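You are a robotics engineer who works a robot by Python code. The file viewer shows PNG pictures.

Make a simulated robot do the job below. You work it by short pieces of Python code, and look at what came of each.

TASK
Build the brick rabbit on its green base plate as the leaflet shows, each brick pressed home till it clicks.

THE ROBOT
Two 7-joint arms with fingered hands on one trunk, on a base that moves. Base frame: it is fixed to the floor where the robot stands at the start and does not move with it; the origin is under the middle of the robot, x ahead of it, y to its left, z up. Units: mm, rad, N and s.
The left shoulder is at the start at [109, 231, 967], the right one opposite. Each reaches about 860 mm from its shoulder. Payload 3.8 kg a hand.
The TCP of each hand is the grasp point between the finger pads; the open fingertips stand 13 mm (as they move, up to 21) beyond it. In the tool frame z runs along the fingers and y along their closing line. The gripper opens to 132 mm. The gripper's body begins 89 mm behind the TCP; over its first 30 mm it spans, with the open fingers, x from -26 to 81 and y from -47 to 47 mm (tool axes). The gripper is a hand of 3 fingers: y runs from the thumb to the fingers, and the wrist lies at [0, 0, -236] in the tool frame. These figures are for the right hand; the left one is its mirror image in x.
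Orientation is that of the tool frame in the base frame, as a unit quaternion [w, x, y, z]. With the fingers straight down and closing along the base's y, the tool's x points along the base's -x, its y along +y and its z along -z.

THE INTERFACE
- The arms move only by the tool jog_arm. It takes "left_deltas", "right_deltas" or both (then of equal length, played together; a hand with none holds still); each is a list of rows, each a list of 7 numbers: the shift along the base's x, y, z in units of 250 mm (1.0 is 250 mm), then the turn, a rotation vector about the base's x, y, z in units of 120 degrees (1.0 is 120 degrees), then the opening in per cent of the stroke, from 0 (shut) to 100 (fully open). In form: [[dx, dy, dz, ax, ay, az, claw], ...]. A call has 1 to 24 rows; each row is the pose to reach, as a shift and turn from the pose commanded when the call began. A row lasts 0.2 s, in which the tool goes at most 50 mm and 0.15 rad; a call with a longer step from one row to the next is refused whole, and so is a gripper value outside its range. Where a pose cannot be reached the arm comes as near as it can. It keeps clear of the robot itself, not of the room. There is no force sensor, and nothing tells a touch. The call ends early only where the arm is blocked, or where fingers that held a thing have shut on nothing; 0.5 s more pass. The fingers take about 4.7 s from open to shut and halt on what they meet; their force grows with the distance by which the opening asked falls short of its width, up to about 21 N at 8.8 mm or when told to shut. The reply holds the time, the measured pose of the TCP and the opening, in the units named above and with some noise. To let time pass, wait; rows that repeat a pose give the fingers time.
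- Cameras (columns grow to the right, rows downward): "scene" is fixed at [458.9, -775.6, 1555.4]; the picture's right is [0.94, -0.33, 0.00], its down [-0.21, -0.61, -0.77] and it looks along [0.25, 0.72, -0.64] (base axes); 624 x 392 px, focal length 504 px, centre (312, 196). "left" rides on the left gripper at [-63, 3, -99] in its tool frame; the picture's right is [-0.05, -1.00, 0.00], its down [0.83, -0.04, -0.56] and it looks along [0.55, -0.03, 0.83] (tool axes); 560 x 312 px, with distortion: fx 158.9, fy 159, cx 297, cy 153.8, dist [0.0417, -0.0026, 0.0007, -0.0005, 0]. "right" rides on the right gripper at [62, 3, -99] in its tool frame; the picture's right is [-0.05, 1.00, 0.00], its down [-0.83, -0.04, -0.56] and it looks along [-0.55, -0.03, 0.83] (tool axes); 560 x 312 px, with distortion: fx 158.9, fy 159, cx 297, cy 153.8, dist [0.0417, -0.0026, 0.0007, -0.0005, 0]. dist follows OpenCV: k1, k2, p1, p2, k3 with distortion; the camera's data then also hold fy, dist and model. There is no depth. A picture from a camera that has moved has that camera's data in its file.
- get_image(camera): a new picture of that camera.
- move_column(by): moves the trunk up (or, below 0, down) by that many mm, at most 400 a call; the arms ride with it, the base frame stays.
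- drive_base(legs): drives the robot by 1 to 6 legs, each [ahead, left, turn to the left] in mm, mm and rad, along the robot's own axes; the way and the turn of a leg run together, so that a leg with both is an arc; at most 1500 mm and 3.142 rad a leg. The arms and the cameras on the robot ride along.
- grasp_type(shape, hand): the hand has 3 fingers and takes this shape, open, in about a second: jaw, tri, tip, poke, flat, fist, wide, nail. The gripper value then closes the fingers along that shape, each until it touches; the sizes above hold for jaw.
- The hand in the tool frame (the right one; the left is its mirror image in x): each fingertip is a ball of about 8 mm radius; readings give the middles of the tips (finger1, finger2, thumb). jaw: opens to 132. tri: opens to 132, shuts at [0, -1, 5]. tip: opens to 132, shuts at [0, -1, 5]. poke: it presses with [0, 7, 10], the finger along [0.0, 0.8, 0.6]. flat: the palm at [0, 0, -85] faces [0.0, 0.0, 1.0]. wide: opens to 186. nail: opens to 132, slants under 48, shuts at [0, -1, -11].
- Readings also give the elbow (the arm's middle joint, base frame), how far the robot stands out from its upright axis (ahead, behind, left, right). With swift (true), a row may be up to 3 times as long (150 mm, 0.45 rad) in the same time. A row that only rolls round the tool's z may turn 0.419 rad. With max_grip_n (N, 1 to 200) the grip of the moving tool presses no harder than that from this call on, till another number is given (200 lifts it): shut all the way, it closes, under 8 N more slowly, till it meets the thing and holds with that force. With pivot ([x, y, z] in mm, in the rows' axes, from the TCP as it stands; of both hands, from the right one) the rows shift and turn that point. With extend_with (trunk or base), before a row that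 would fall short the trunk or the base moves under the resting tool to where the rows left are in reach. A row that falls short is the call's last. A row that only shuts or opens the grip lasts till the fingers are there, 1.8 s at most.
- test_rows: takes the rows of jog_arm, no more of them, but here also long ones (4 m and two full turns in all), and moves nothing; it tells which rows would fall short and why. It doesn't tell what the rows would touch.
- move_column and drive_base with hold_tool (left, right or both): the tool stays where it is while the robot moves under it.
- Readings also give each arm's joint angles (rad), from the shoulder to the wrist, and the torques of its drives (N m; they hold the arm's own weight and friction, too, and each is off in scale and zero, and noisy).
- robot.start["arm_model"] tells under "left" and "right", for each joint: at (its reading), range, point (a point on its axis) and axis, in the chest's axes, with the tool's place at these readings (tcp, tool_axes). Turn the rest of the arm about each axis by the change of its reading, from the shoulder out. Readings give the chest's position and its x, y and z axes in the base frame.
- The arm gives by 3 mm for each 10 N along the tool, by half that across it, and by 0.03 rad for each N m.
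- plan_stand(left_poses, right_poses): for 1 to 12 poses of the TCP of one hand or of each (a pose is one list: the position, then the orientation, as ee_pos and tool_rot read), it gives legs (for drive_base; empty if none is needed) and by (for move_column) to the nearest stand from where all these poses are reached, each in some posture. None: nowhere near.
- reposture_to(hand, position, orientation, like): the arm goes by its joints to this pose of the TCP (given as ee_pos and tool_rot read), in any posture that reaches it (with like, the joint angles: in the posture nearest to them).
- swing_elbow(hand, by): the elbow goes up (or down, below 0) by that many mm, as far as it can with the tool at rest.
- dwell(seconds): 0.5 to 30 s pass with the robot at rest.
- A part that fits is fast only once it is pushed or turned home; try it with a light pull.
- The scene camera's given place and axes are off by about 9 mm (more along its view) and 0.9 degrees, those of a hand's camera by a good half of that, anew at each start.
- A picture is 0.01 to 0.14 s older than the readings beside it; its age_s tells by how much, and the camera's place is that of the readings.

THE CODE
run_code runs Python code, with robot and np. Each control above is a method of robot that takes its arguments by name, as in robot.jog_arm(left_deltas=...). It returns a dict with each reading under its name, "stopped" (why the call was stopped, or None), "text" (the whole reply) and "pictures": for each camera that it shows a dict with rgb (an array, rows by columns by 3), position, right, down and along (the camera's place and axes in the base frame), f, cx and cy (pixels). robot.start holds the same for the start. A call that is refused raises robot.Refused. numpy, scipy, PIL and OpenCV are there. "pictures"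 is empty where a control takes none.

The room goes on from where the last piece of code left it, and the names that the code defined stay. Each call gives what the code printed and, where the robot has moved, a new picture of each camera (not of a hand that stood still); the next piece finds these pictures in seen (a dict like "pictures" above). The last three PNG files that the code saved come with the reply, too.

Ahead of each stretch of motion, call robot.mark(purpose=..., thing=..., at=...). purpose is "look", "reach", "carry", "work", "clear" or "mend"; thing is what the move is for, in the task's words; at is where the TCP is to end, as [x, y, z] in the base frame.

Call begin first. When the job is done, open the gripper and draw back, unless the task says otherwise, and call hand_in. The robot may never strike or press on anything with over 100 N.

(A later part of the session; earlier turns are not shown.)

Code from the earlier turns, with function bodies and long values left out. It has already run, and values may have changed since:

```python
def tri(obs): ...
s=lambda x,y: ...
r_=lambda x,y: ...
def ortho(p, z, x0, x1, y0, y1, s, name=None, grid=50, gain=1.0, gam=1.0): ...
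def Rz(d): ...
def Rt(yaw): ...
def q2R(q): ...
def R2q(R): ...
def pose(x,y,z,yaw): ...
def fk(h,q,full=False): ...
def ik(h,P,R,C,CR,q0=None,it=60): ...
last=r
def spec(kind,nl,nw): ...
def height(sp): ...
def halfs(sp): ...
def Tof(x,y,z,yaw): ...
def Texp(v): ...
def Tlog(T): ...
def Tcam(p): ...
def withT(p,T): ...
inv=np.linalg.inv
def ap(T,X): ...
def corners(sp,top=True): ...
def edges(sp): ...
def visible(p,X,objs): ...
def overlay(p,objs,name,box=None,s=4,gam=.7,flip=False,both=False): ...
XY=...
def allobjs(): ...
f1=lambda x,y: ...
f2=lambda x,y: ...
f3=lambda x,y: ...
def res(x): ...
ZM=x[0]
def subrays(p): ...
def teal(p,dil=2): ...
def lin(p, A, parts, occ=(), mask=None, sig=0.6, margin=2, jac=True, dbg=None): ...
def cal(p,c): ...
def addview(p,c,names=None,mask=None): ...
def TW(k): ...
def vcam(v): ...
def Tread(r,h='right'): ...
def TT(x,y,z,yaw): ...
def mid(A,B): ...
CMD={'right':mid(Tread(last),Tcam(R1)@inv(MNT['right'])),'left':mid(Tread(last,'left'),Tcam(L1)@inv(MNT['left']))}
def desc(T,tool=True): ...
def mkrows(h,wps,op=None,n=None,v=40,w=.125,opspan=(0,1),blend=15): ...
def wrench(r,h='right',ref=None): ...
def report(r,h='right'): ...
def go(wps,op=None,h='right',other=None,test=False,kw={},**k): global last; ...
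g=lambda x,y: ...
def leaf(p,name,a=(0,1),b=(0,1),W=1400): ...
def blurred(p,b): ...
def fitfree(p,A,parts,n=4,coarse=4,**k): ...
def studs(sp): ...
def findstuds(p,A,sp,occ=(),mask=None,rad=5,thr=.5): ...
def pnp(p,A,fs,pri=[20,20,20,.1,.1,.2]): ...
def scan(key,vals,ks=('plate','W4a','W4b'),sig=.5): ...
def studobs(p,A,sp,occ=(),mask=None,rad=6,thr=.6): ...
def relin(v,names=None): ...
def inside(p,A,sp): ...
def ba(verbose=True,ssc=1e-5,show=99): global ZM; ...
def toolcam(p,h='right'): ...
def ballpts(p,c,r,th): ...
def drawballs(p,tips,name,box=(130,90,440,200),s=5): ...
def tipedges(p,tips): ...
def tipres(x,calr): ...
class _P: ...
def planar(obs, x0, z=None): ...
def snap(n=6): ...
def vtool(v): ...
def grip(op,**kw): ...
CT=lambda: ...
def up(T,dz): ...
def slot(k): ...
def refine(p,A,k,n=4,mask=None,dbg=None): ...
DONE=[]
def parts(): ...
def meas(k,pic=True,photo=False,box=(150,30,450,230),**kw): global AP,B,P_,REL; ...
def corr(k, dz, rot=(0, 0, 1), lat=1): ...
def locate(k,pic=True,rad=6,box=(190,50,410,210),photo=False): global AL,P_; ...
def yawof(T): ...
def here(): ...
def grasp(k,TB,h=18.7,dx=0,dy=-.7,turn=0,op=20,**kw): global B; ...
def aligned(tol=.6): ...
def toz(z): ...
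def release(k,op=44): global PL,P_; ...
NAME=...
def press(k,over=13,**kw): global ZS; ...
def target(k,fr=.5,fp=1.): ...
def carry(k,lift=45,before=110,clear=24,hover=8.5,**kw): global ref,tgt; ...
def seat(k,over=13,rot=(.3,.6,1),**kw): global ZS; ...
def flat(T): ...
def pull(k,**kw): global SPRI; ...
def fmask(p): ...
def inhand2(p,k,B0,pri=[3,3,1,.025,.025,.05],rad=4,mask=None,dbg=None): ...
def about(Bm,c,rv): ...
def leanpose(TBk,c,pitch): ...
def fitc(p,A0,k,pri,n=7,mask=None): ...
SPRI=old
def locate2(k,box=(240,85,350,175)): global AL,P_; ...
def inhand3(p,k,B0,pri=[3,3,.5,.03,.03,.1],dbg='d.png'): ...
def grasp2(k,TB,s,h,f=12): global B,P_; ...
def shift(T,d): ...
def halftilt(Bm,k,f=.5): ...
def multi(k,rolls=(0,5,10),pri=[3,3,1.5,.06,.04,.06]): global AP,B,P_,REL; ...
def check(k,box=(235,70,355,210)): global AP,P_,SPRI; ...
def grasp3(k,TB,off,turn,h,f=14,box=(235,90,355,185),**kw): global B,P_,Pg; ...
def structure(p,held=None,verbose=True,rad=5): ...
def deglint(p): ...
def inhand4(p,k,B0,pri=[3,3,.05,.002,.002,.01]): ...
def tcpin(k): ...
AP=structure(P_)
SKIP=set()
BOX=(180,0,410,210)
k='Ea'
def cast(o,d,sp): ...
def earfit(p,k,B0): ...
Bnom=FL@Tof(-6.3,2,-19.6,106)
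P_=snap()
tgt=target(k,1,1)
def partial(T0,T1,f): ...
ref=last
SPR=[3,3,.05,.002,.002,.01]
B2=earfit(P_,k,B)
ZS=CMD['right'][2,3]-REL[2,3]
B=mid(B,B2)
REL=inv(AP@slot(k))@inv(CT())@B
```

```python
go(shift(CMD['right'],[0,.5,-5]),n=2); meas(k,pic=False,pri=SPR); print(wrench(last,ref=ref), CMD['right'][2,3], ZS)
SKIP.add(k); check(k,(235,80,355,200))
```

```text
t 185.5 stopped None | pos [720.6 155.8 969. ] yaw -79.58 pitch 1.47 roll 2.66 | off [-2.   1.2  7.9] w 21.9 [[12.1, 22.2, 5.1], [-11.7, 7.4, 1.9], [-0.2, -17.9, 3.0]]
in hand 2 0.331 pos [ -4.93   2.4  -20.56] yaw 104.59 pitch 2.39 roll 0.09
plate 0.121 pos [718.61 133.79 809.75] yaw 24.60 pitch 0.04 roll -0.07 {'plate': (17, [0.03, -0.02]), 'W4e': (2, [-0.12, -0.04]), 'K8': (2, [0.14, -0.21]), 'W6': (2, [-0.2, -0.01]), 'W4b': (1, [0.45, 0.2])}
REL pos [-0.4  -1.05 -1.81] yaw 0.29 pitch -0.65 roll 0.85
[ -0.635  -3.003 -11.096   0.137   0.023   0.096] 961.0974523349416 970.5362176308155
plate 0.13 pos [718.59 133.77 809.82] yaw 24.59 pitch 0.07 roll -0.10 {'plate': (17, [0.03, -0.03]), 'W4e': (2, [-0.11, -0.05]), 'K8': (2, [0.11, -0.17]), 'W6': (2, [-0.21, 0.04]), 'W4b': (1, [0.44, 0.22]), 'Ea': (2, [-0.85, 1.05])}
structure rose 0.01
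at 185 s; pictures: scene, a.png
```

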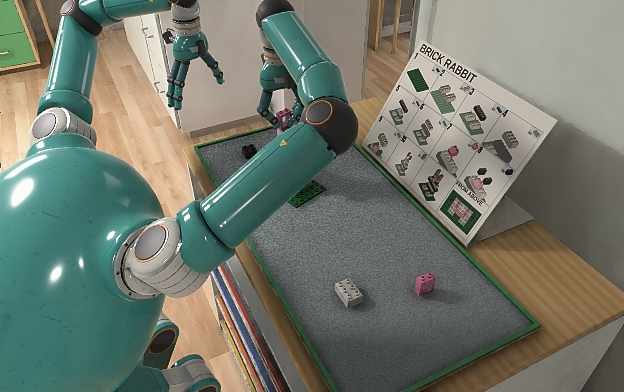

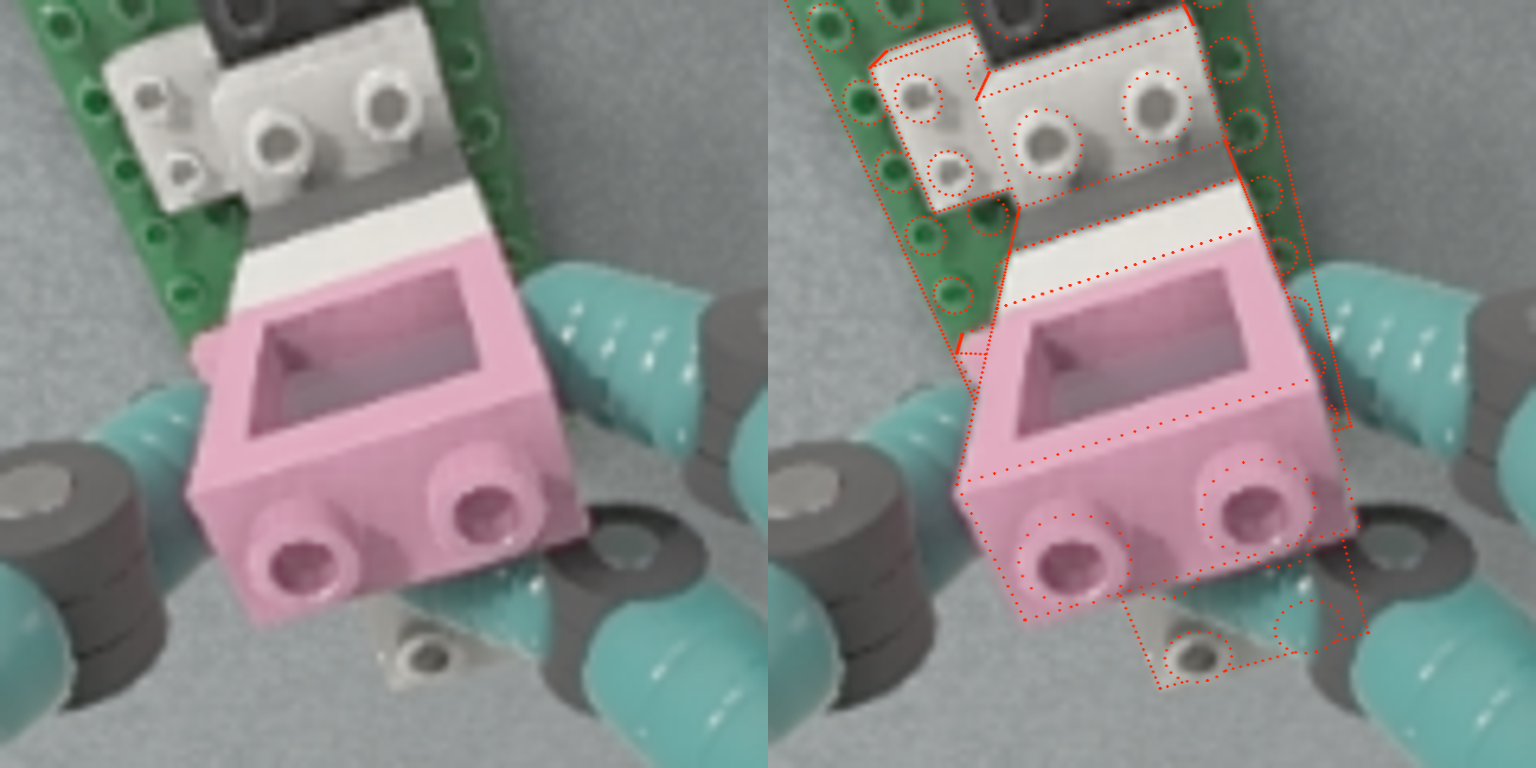

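```python
go(shift(CMD['right'],[.8,0,-3]),n=2); print(wrench(last,ref=ref), CMD['right'][2,3], ZS)
check(k,(235,80,355,200))
```

```text
t 186.2 stopped None | pos [721.2 155.9 967. ] yaw -79.74 pitch 1.46 roll 2.82 | off [-2.1  0.9  8.9] w 22.1 [[12.1, 22.2, 5.1], [-12.4, 6.5, 2.1], [-0.2, -17.9, 3.0]]
[  0.071  -1.653 -15.752   0.201  -0.047   0.046] 958.0974523349416 970.5362176308155
plate 0.098 pos [719.13 133.56 810.13] yaw 24.72 pitch 0.12 roll 0.02 {'plate': (17, [0.01, -0.04]), 'W4e': (2, [-0.01, 0.05]), 'K8': (2, [0.09, -0.01]), 'W6': (2, [-0.14, -0.02]), 'W4b': (1, [0.09, 0.07]), 'Ea': (2, [-0.93, 0.12])}
structure rose 0.35
at 186 s; pictures: scene, a.png
```

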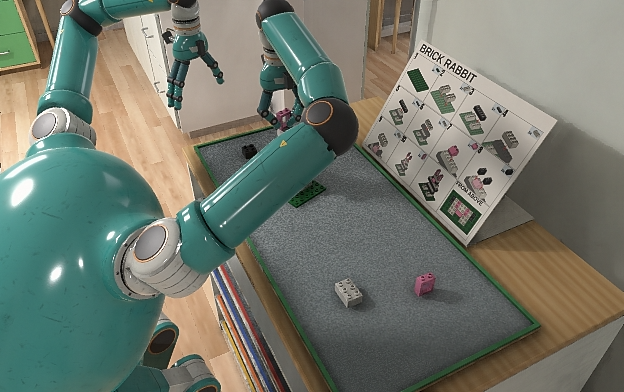

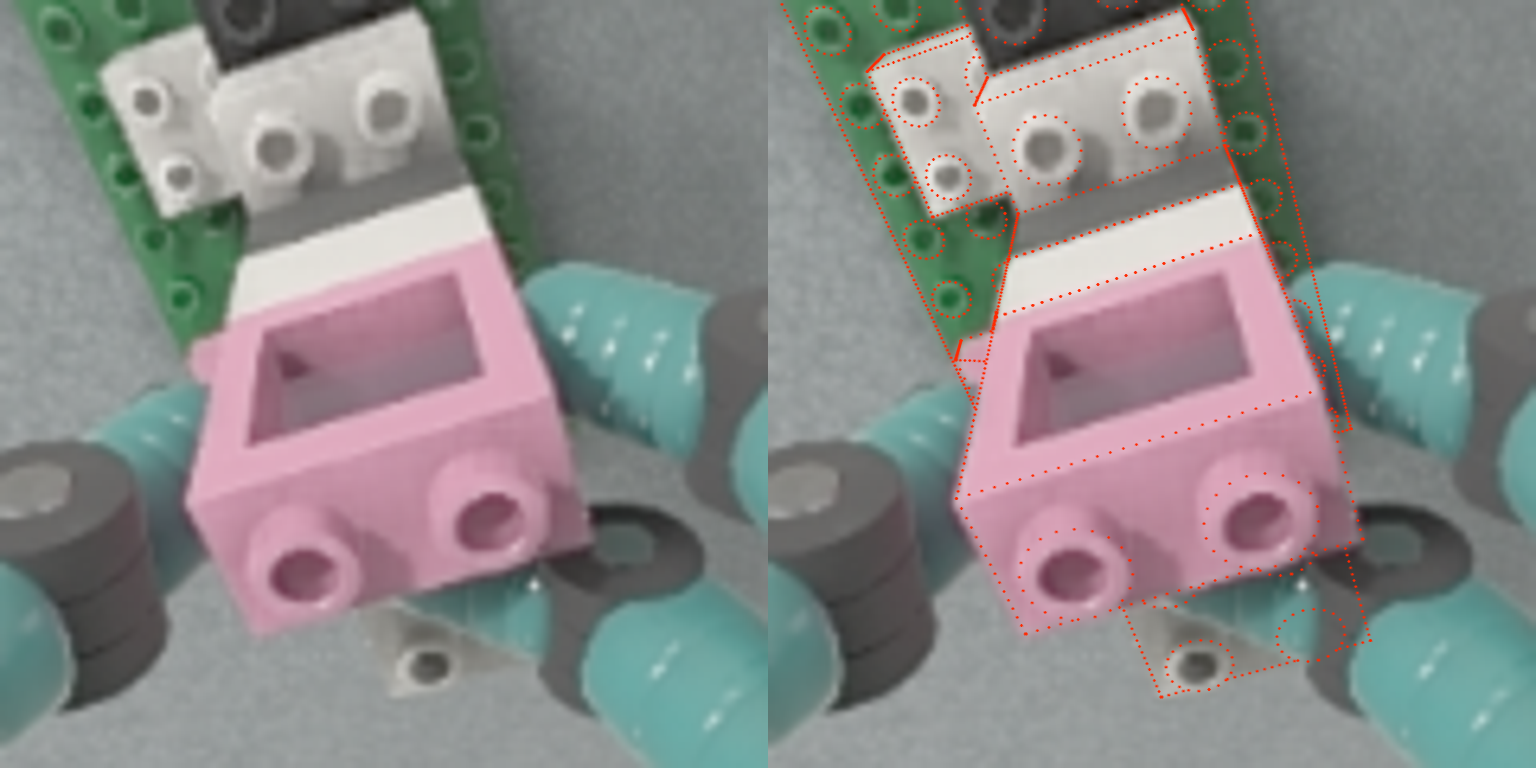

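```python
def fine(k,n=3):
    global P_,AP,SPRI
    for i in range(n):
        P_=snap(); old=SPRI; DONE.append(k)
        try:
            SPRI=[5,5,3,.03,.03,.05]
            SKIP.add(k); structure(P_); SKIP.discard(k); AP=structure(P_); SKIP.add(k)
        finally: SPRI=old; DONE.pop()
fine(k)
A,r=fitc(P_,AP@slot(k),k,[3,3,2,.08,.08,.1],n=14,mask=fmask(P_)); print(r,desc(inv(AP@slot(k))@A,False))
```

```text
plate 0.096 pos [719.14 133.55 810.11] yaw 24.72 pitch 0.12 roll 0.02 {'plate': (17, [0.01, -0.03]), 'W4e': (2, [-0.01, 0.05]), 'K8': (2, [0.09, -0.01]), 'W6': (2, [-0.14, -0.02]), 'W4b': (1, [0.09, 0.07]), 'Ea': (2, [-0.92, 0.13])}
plate 0.125 pos [719.21 133.57 810.13] yaw 24.73 pitch -0.03 roll -0.02 {'plate': (17, [-0.03, -0.02]), 'W4e': (2, [-0.01, 0.06]), 'K8': (2, [0.27, -0.02]), 'W6': (2, [0.1, -0.04]), 'W4b': (1, [0.43, -0.01]), 'Ea': (2, [-0.14, 0.02])}
plate 0.096 pos [719.13 133.55 810.12] yaw 24.72 pitch 0.12 roll 0.02 {'plate': (17, [0.01, -0.04]), 'W4e': (2, [-0.01, 0.05]), 'K8': (2, [0.1, -0.01]), 'W6': (2, [-0.14, -0.02]), 'W4b': (1, [0.09, 0.07]), 'Ea': (2, [-0.92, 0.12])}
plate 0.12 pos [719.21 133.57 810.13] yaw 24.73 pitch -0.03 roll -0.02 {'plate': (17, [-0.03, -0.02]), 'W4e': (2, [-0.01, 0.06]), 'K8': (2, [0.28, -0.02]), 'W6': (2, [0.1, -0.04]), 'W4b': (1, [0.43, -0.01]), 'Ea': (2, [-0.14, 0.02])}
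plate 0.1 pos [719.13 133.56 810.11] yaw 24.72 pitch 0.12 roll 0.02 {'plate': (17, [0.01, -0.04]), 'W4e': (2, [-0.01, 0.05]), 'K8': (2, [0.09, -0.01]), 'W6': (2, [-0.14, -0.02]), 'W4b': (1, [0.09, 0.07]), 'Ea': (2, [-0.92, 0.12])}
plate 0.124 pos [719.2  133.57 810.14] yaw 24.73 pitch -0.03 roll -0.02 {'plate': (17, [-0.03, -0.02]), 'W4e': (2, [-0.01, 0.06]), 'K8': (2, [0.27, -0.02]), 'W6': (2, [0.1, -0.04]), 'W4b': (1, [0.44, -0.01]), 'Ea': (2, [-0.14, 0.02])}
16.654622576216813 pos [ 0.21 -0.21  0.11] yaw -0.13 pitch -0.27 roll 0.00
at 186 s; pictures: none, as the robot has not moved
```

```python
robot.mark(purpose='work',thing='light pull on the '+NAME[k],at=tgt[:3,3].round().tolist())
go(shift(toz(971.5),[-.5,0,0]),n=3); print(wrench(last,ref=ref)); check(k,(235,80,355,200))
```

```text
t 187.1 stopped None | pos [723.8 157.1 971. ] yaw -79.92 pitch 0.76 roll 2.51 | off [ 0.9  2.4 -0.5] w 21.3 [[11.6, 25.3, 6.5], [-12.4, 6.5, 2.1], [0.4, -16.9, 2.7]]
[ 0.085  0.047  3.933 -0.094  0.166  0.018]
plate 0.064 pos [718.67 134.15 811.63] yaw 24.77 pitch 1.52 roll 0.38 {'plate': (15, [-0.02, -0.04]), 'W4e': (2, [0.05, 0.16]), 'K8': (2, [0.12, 0.01]), 'W6': (2, [-0.09, -0.01]), 'W4b': (1, [-0.03, -0.04]), 'Ea': (2, [-0.57, 0.81])}
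structure rose 1.56
at 187 s; pictures: scene, right, a.png
```

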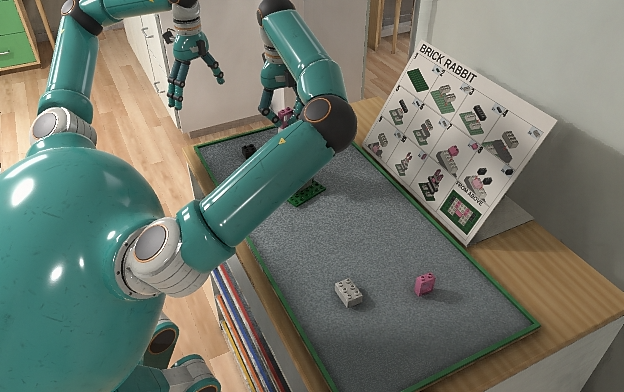

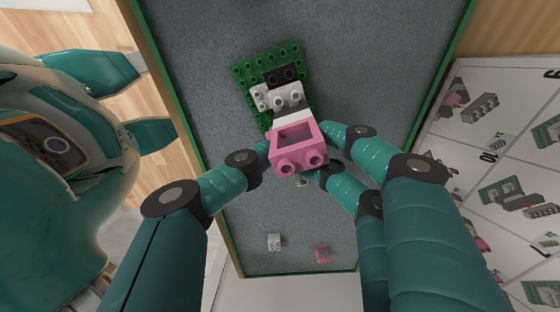

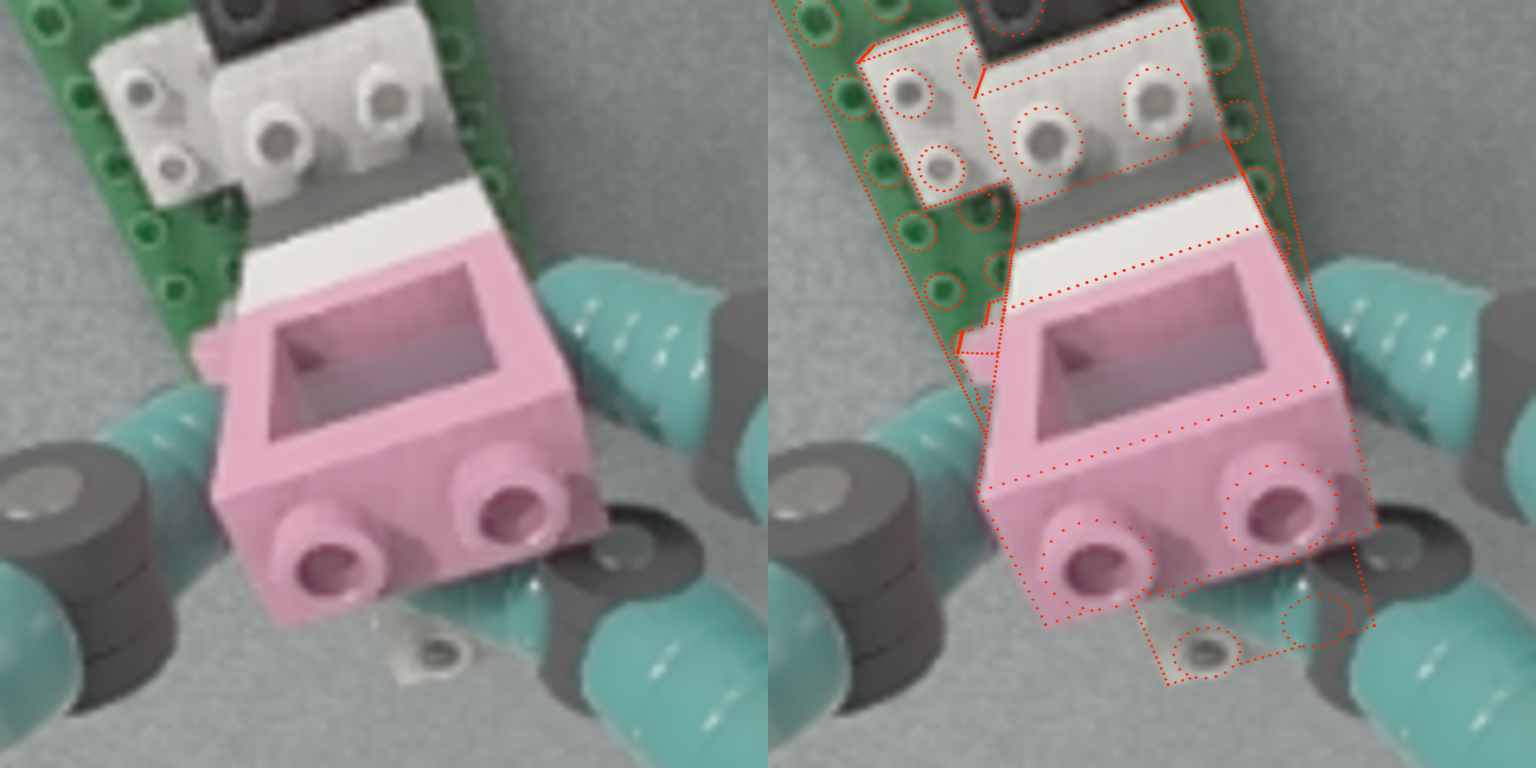

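```python
fine(k,1)
A,r=fitc(P_,AP@slot(k),k,[3,3,2,.08,.08,.1],n=14,mask=fmask(P_)); print(r,desc(inv(AP@slot(k))@A,False))
go(shift(toz(967),[-1.2,-.3,0]),n=2); print(wrench(last,ref=ref)); check(k,(235,80,355,200)); fine(k,1)
A,r=fitc(P_,AP@slot(k),k,[3,3,2,.08,.08,.1],n=14,mask=fmask(P_)); print(r,desc(inv(AP@slot(k))@A,False))
```

```text
plate 0.068 pos [718.67 134.15 811.63] yaw 24.77 pitch 1.52 roll 0.38 {'plate': (15, [-0.02, -0.04]), 'W4e': (2, [0.05, 0.16]), 'K8': (2, [0.12, 0.01]), 'W6': (2, [-0.09, -0.0]), 'W4b': (1, [-0.03, -0.04]), 'Ea': (2, [-0.57, 0.81])}
plate 0.083 pos [718.78 134.26 811.92] yaw 24.80 pitch 1.38 roll 0.43 {'plate': (15, [-0.07, 0.01]), 'W4e': (2, [0.04, 0.13]), 'K8': (2, [0.23, -0.09]), 'W6': (2, [0.04, -0.2]), 'W4b': (1, [0.12, -0.37]), 'Ea': (2, [-0.11, 0.11])}
16.493133705391358 pos [ 0.43 -0.08  0.07] yaw 0.78 pitch -0.48 roll 0.44
t 188.0 stopped None | pos [720.3 155.  968.5] yaw -79.75 pitch 0.90 roll 2.68 | off [-1.6  1.   1.5] w 21.5 [[12.0, 24.5, 5.8], [-11.6, 7.5, 1.6], [0.3, -18.2, 3.4]]
[ 2.361 -1.892 -1.557 -0.046  0.14   0.086]
plate 0.074 pos [717.61 132.98 809.77] yaw 24.94 pitch 0.38 roll 0.04 {'plate': (15, [-0.03, 0.01]), 'W4e': (2, [0.05, 0.14]), 'K8': (2, [0.09, 0.01]), 'W6': (2, [-0.05, -0.06]), 'W4b': (1, [0.01, 0.09]), 'Ea': (2, [-0.45, 0.35])}
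structure rose -0.08
plate 0.075 pos [717.61 132.98 809.76] yaw 24.94 pitch 0.38 roll 0.04 {'plate': (15, [-0.03, 0.0]), 'W4e': (2, [0.05, 0.14]), 'K8': (2, [0.09, 0.01]), 'W6': (2, [-0.06, -0.06]), 'W4b': (1, [0.01, 0.09]), 'Ea': (2, [-0.45, 0.34])}
plate 0.074 pos [717.67 133.03 809.88] yaw 24.97 pitch 0.29 roll 0.05 {'plate': (15, [-0.06, 0.03]), 'W4e': (2, [0.05, 0.13]), 'K8': (2, [0.19, -0.03]), 'W6': (2, [0.06, -0.13]), 'W4b': (1, [0.15, -0.05]), 'Ea': (2, [-0.07, 0.06])}
16.100436305127005 pos [ 0.29 -0.17  0.08] yaw 0.29 pitch -0.32 roll 0.08
at 188 s; pictures: scene, a.png
```

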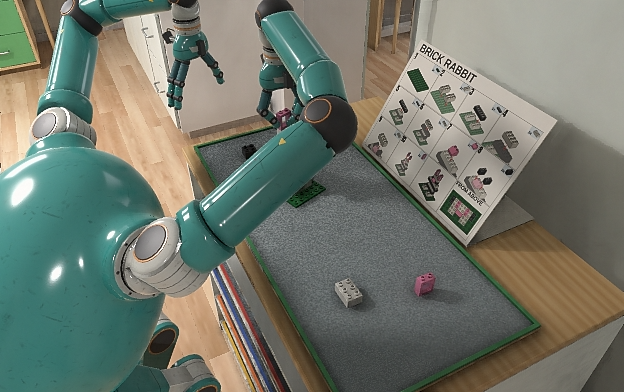

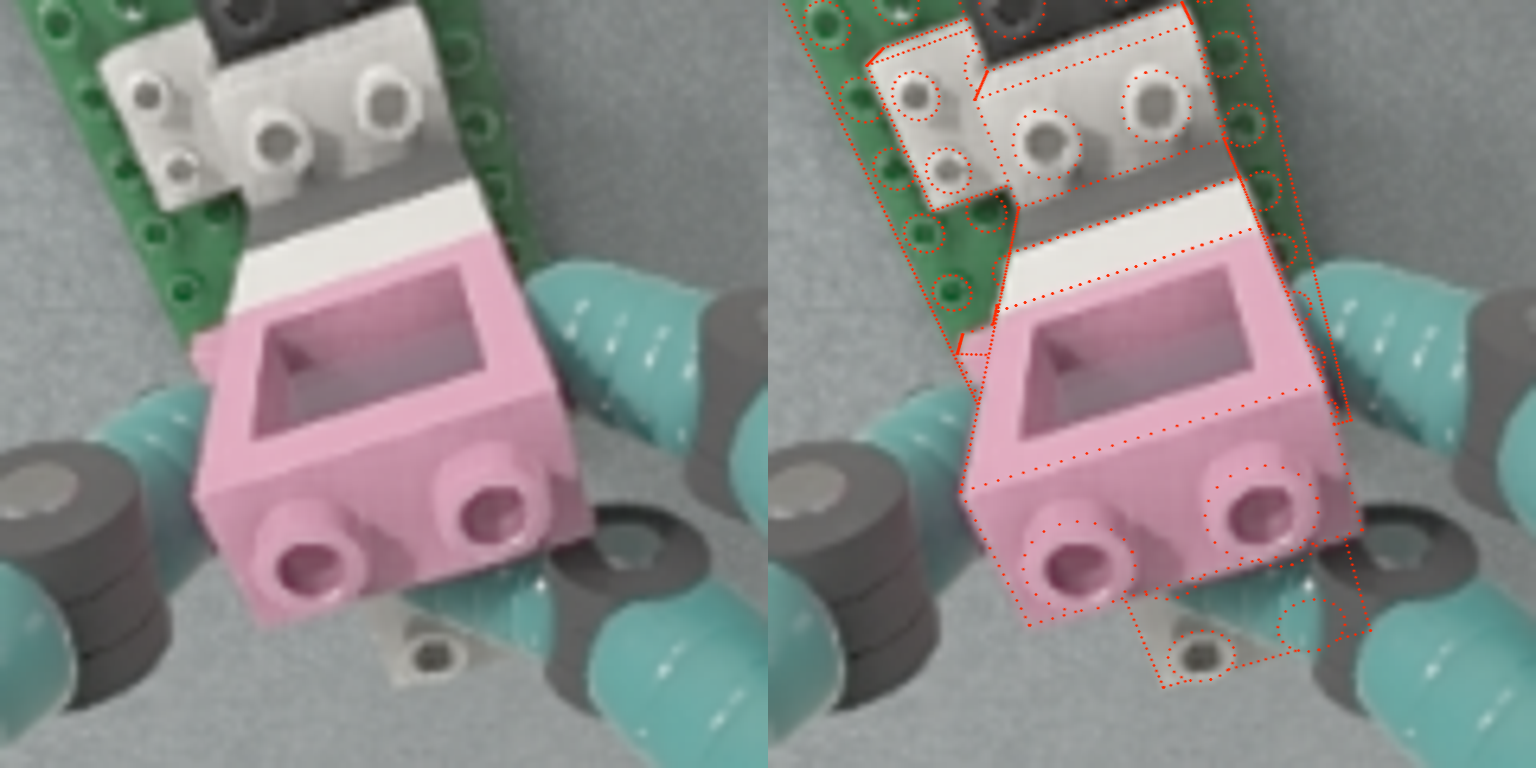

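```python
robot.mark(purpose='clear',thing=NAME[k],at=up(CMD['right'],50)[:3,3].round().tolist())
grip(46); fine(k,1); DONE.append(k); SKIP.discard(k); P_=snap(); AP=structure(P_); PL=flat(Tcam(cal(P_,'right'))@AP)
overlay(withT(P_,np.eye(4)),[(s_,AP@T) for s_,T in parts()],'a.png',(235,80,355,200),6.4,both=True,gam=.55)
k='Eb'; x,y,_=ap(TW(k),[-1.7,-6,0]); H=TT(x,y,ZM+60,XY[k][2]-102.5)
wp=[up(CMD['right'],55), partial(CMD['right'],shift(up(CMD['right'],55),[0,-70,0]),.2), up(H,40), H]
go(wp,46,blend=8,test=True); print(PL, Bnom)
```

```text
t 189.1 stopped None | pos [722.  155.9 967. ] yaw -79.84 pitch 0.84 roll 2.43 | off [0.1 1.9 0. ] w 47.0 [[12.1, 31.6, 4.4], [-11.8, 28.4, 5.1], [0.6, -33.6, 3.9]]
plate 0.089 pos [718.   134.43 810.57] yaw 24.98 pitch 0.03 roll -0.07 {'plate': (17, [0.03, -0.03]), 'W4e': (2, [-0.04, 0.13]), 'K8': (2, [0.08, 0.04]), 'W6': (2, [-0.01, -0.09]), 'W4b': (2, [-0.03, 0.13]), 'Ea': (2, [-0.17, 0.15])}
plate 0.097 pos [718.06 134.47 810.59] yaw 25.03 pitch -0.01 roll -0.05 {'plate': (18, [0.01, -0.0]), 'W4e': (2, [-0.06, 0.13]), 'K8': (2, [0.12, 0.02]), 'W6': (2, [0.04, -0.12]), 'W4b': (2, [-0.03, 0.09]), 'Ea': (2, [-0.02, 0.02])}
plate 0.097 pos [718.05 134.46 810.48] yaw 25.03 pitch -0.01 roll -0.03 {'plate': (18, [0.01, 0.01]), 'W4e': (2, [-0.06, 0.13]), 'K8': (2, [0.12, -0.0]), 'W6': (2, [0.04, -0.15]), 'W4b': (2, [-0.0, 0.13]), 'Ea': (2, [-0.04, 0.02])}
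17 every row is in reach
right fingertips at the last pose, as now bent (base frame): [[892.0, -260.0, 866.0], [886.0, -284.0, 866.0], [826.0, -264.0, 867.0]]
[[  0.906  -0.423   0.    718.051]
 [  0.423   0.906   0.    134.463]
 [  0.      0.      1.    809.75 ]
 [  0.      0.      0.      1.   ]] [[ 0.276  0.961  0.     6.3  ]
 [ 0.961 -0.276  0.     2.   ]
 [ 0.     0.    -1.    19.6  ]
 [ 0.     0.     0.     1.   ]]
at 189 s; pictures: scene, right, a.png
```

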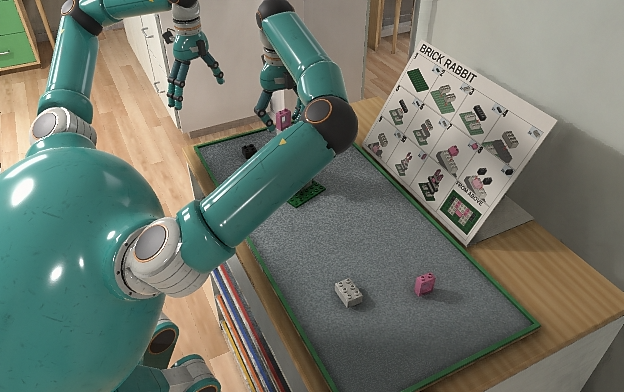

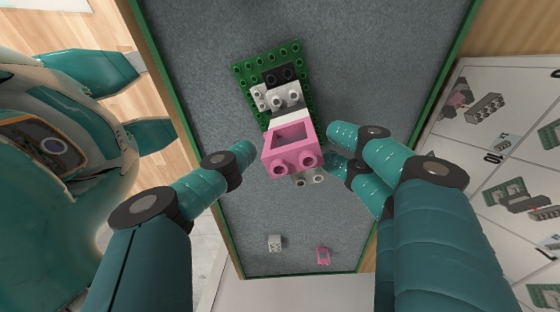

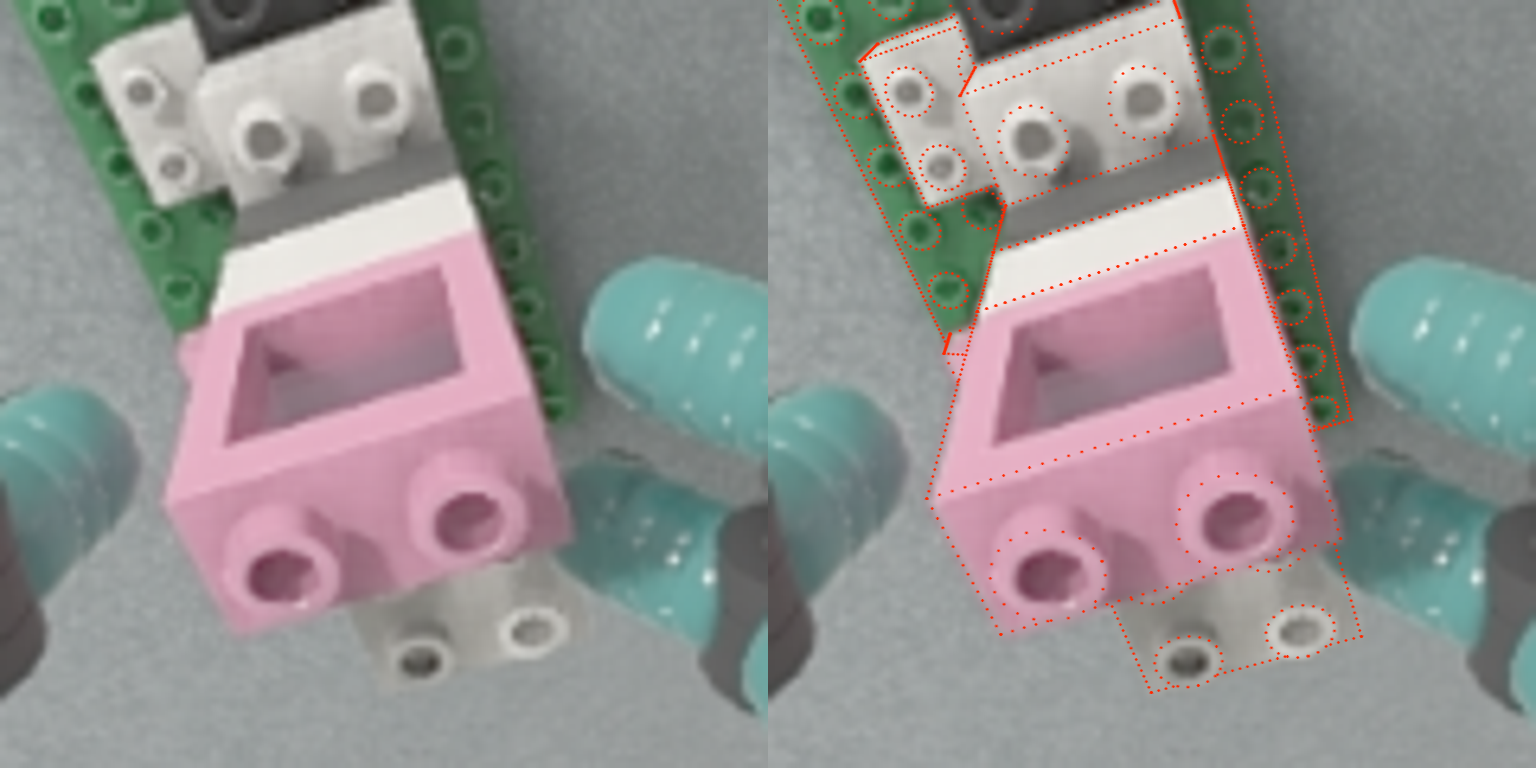

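```python
robot.mark(purpose='reach',thing=NAME[k],at=[round(x),round(y),round(ZM+20)])
go(wp,46,blend=8); TB=locate(k); print(TB)
```

```text
t 193.0 stopped None | pos [ 857.2 -268.7  870. ] yaw -97.13 pitch 0.24 roll -0.10 | off [-1.3  0.6 -0.5] w 47.0 [[11.8, 30.7, 5.3], [-12.0, 30.7, 5.1], [0.6, -33.6, 3.9]]
Eb 2 0.067 pos [ 859.69 -263.54  810.38] yaw 4.93 pitch -0.00 roll 0.00 map [ 859.63  -263.121    5.35 ]
to tool pos [ -5.52   0.87 -59.67] yaw 102.08 pitch -0.05 roll -0.25
[[   0.996   -0.086   -0.001  860.045]
 [   0.086    0.996    0.004 -263.887]
 [   0.001   -0.004    1.     810.834]
 [   0.       0.       0.       1.   ]]
at 193 s; pictures: scene, right, r.png
```

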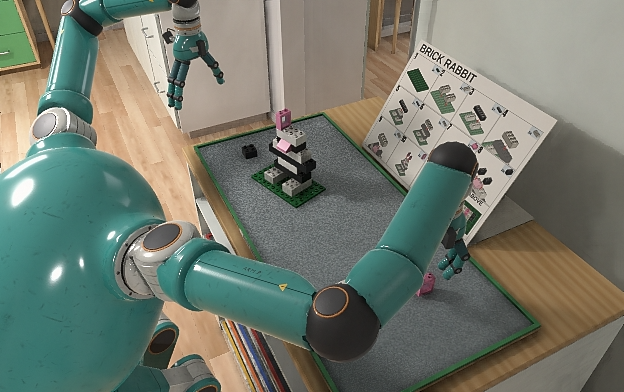

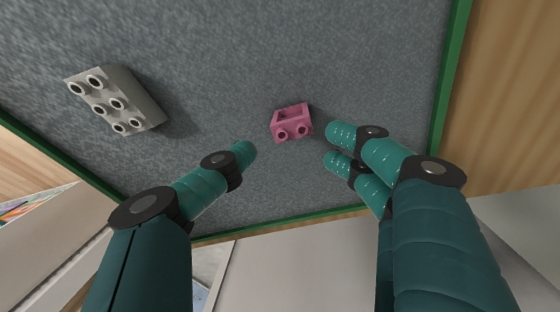

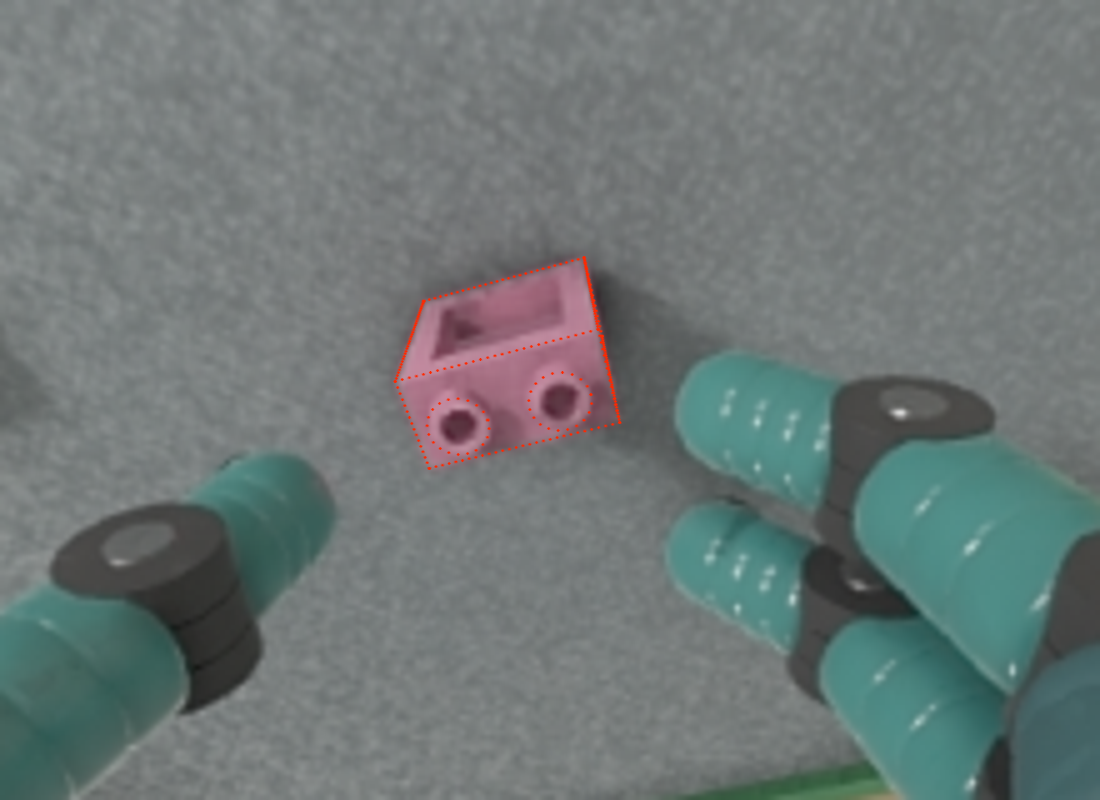

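```python
inhand=inhand3; grasp3(k,TB,(-1.7,-6),-102.5,20,box=(235,100,355,205))
```

```text
t 193.9 stopped None | pos [ 860.  -269.4  831.7] yaw -97.13 pitch 0.24 roll -0.10 | off [1.1 0.6 0.9] w 47.0 [[11.8, 30.7, 5.3], [-12.0, 30.7, 5.1], [0.6, -33.6, 3.9]]
t 195.1 stopped None | pos [ 860.  -269.4  831.7] yaw -97.13 pitch 0.24 roll -0.10 | off [1.1 0.6 0.9] w 23.5 [[11.6, 22.8, 4.5], [-11.3, 9.0, 2.6], [0.4, -18.4, 2.1]]
in hand 11.93 pos [ -5.21   1.97 -19.53] yaw 104.53 pitch 3.54 roll -1.07
tips in brick frame [[20.8, 0.7, 16.4], [1.6, -18.1, 16.7], [-22.0, 0.2, 16.1]]
at 195 s; pictures: scene, right, d.png, r.png
```

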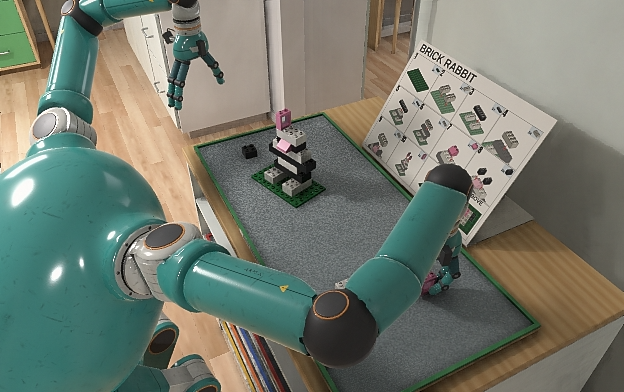

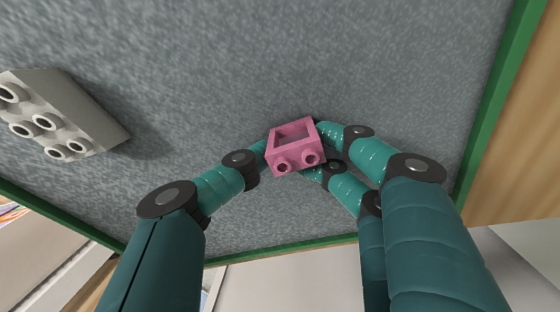

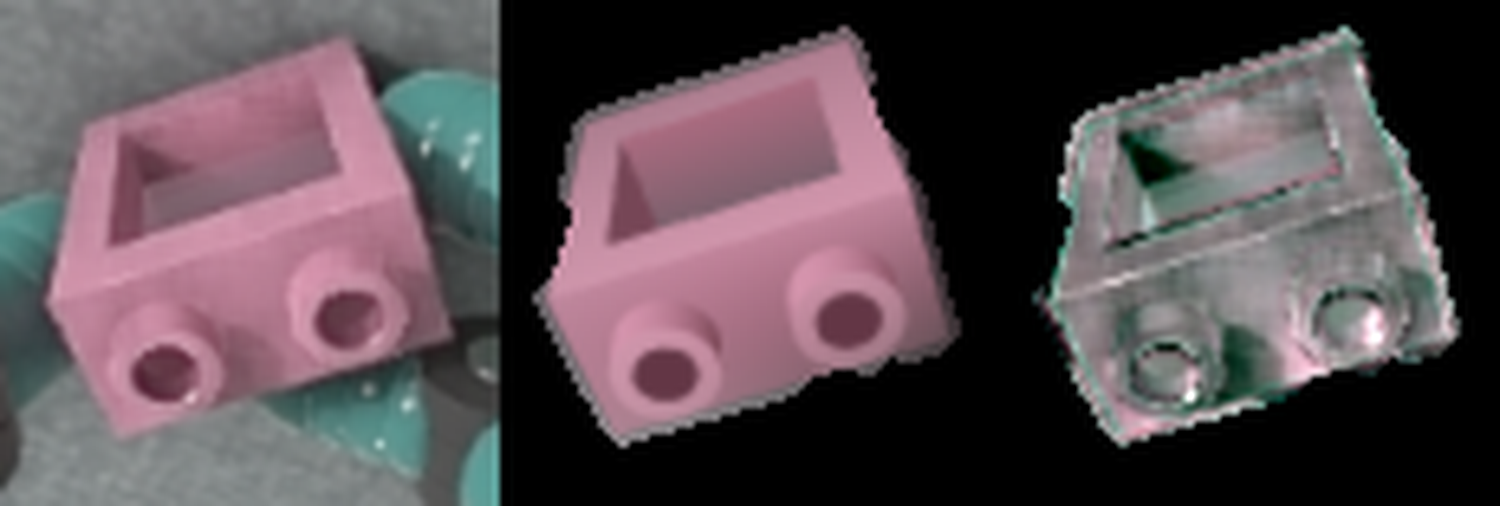

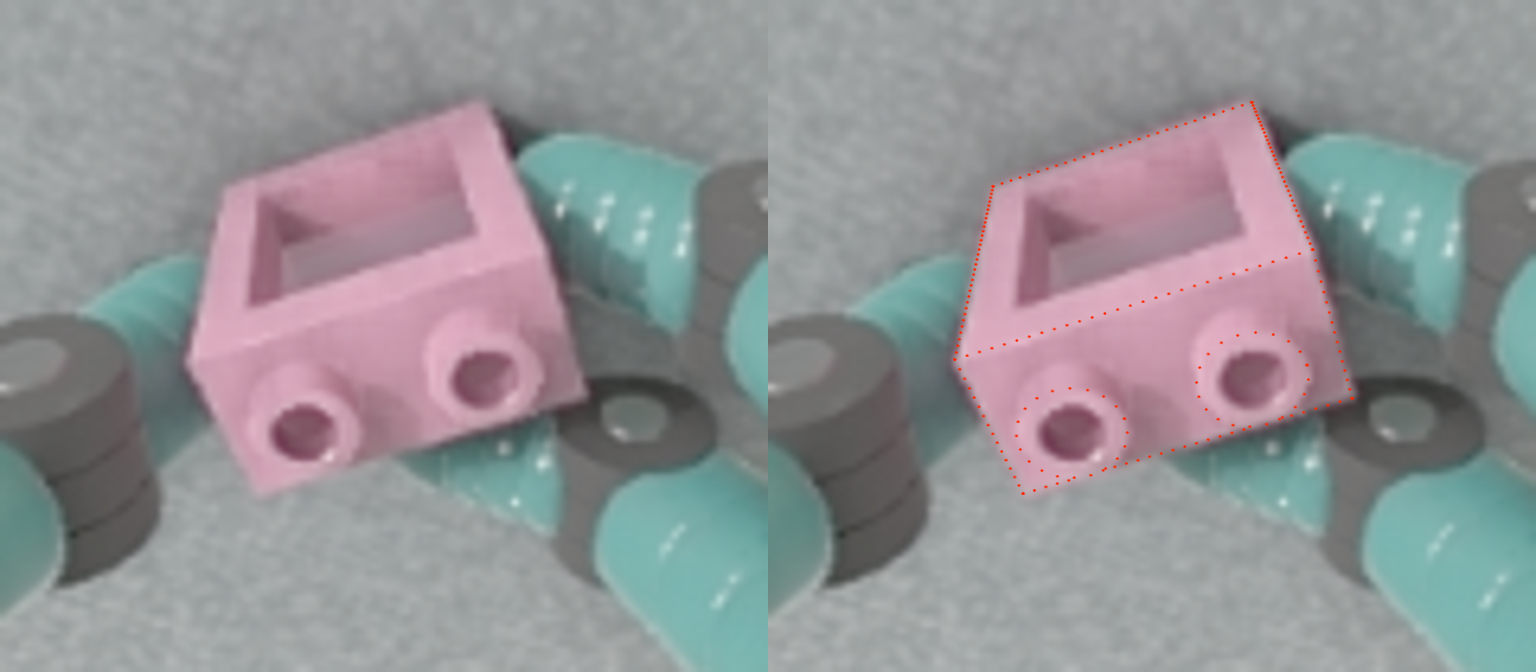

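```python
tgt=target(k,1,.8); print(tgt)
wp=[up(CMD['right'],45), partial(CMD['right'],shift(tgt,[0,-80,28]),.85), shift(tgt,[0,0,24]), shift(tgt,[0,0,9])]
robot.mark(purpose='carry',thing=NAME[k],at=tgt[:3,3].round().tolist())
go(wp,blend=8); ref=last
inhand=inhand4; meas(k,box=BOX,pri=SPR)
import shutil; shutil.copy('r.png','a.png')
B2=earfit(P_,k,B); print('photo REL',desc(inv(AP@slot(k))@inv(CT())@B2,False))
```

```text
[[ -0.182   0.982   0.049 740.797]
 [  0.983   0.181   0.036 113.042]
 [  0.027   0.055  -0.998 969.796]
 [  0.      0.      0.      1.   ]]
t 198.6 stopped None | pos [739.5 114.2 979.6] yaw -79.31 pitch 1.74 roll 3.18 | off [-1.3  1.2  0.8] w 23.1 [[12.0, 22.0, 4.8], [-12.1, 7.7, 0.7], [-0.2, -20.0, 3.0]]
in hand 2 0.018 pos [ -5.16   0.23 -19.43] yaw 104.42 pitch 3.53 roll -1.08
plate 0.156 pos [717.48 133.38 809.41] yaw 25.03 pitch 0.03 roll -0.04 {'plate': (6, [-0.03, -0.0]), 'K8': (2, [0.38, 0.02]), 'W4b': (4, [-0.16, -0.15]), 'Ea': (2, [0.03, 0.05])}
REL pos [-0.83  2.21 10.33] yaw 0.06 pitch -0.01 roll -0.15
   0 13.11 pos [ -5.43   1.6  -20.18] yaw 104.44 pitch 1.60 roll -0.27
   -3 13.24 pos [ -5.55   1.66 -19.79] yaw 105.07 pitch 1.64 roll -0.46
   3 13.26 pos [ -5.51   1.63 -19.98] yaw 104.61 pitch 1.60 roll -0.34
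photo REL pos [0.6  2.15 9.67] yaw 0.04 pitch -1.94 roll 0.66
at 199 s; pictures: scene, right, a.png, d.png, r.png
```

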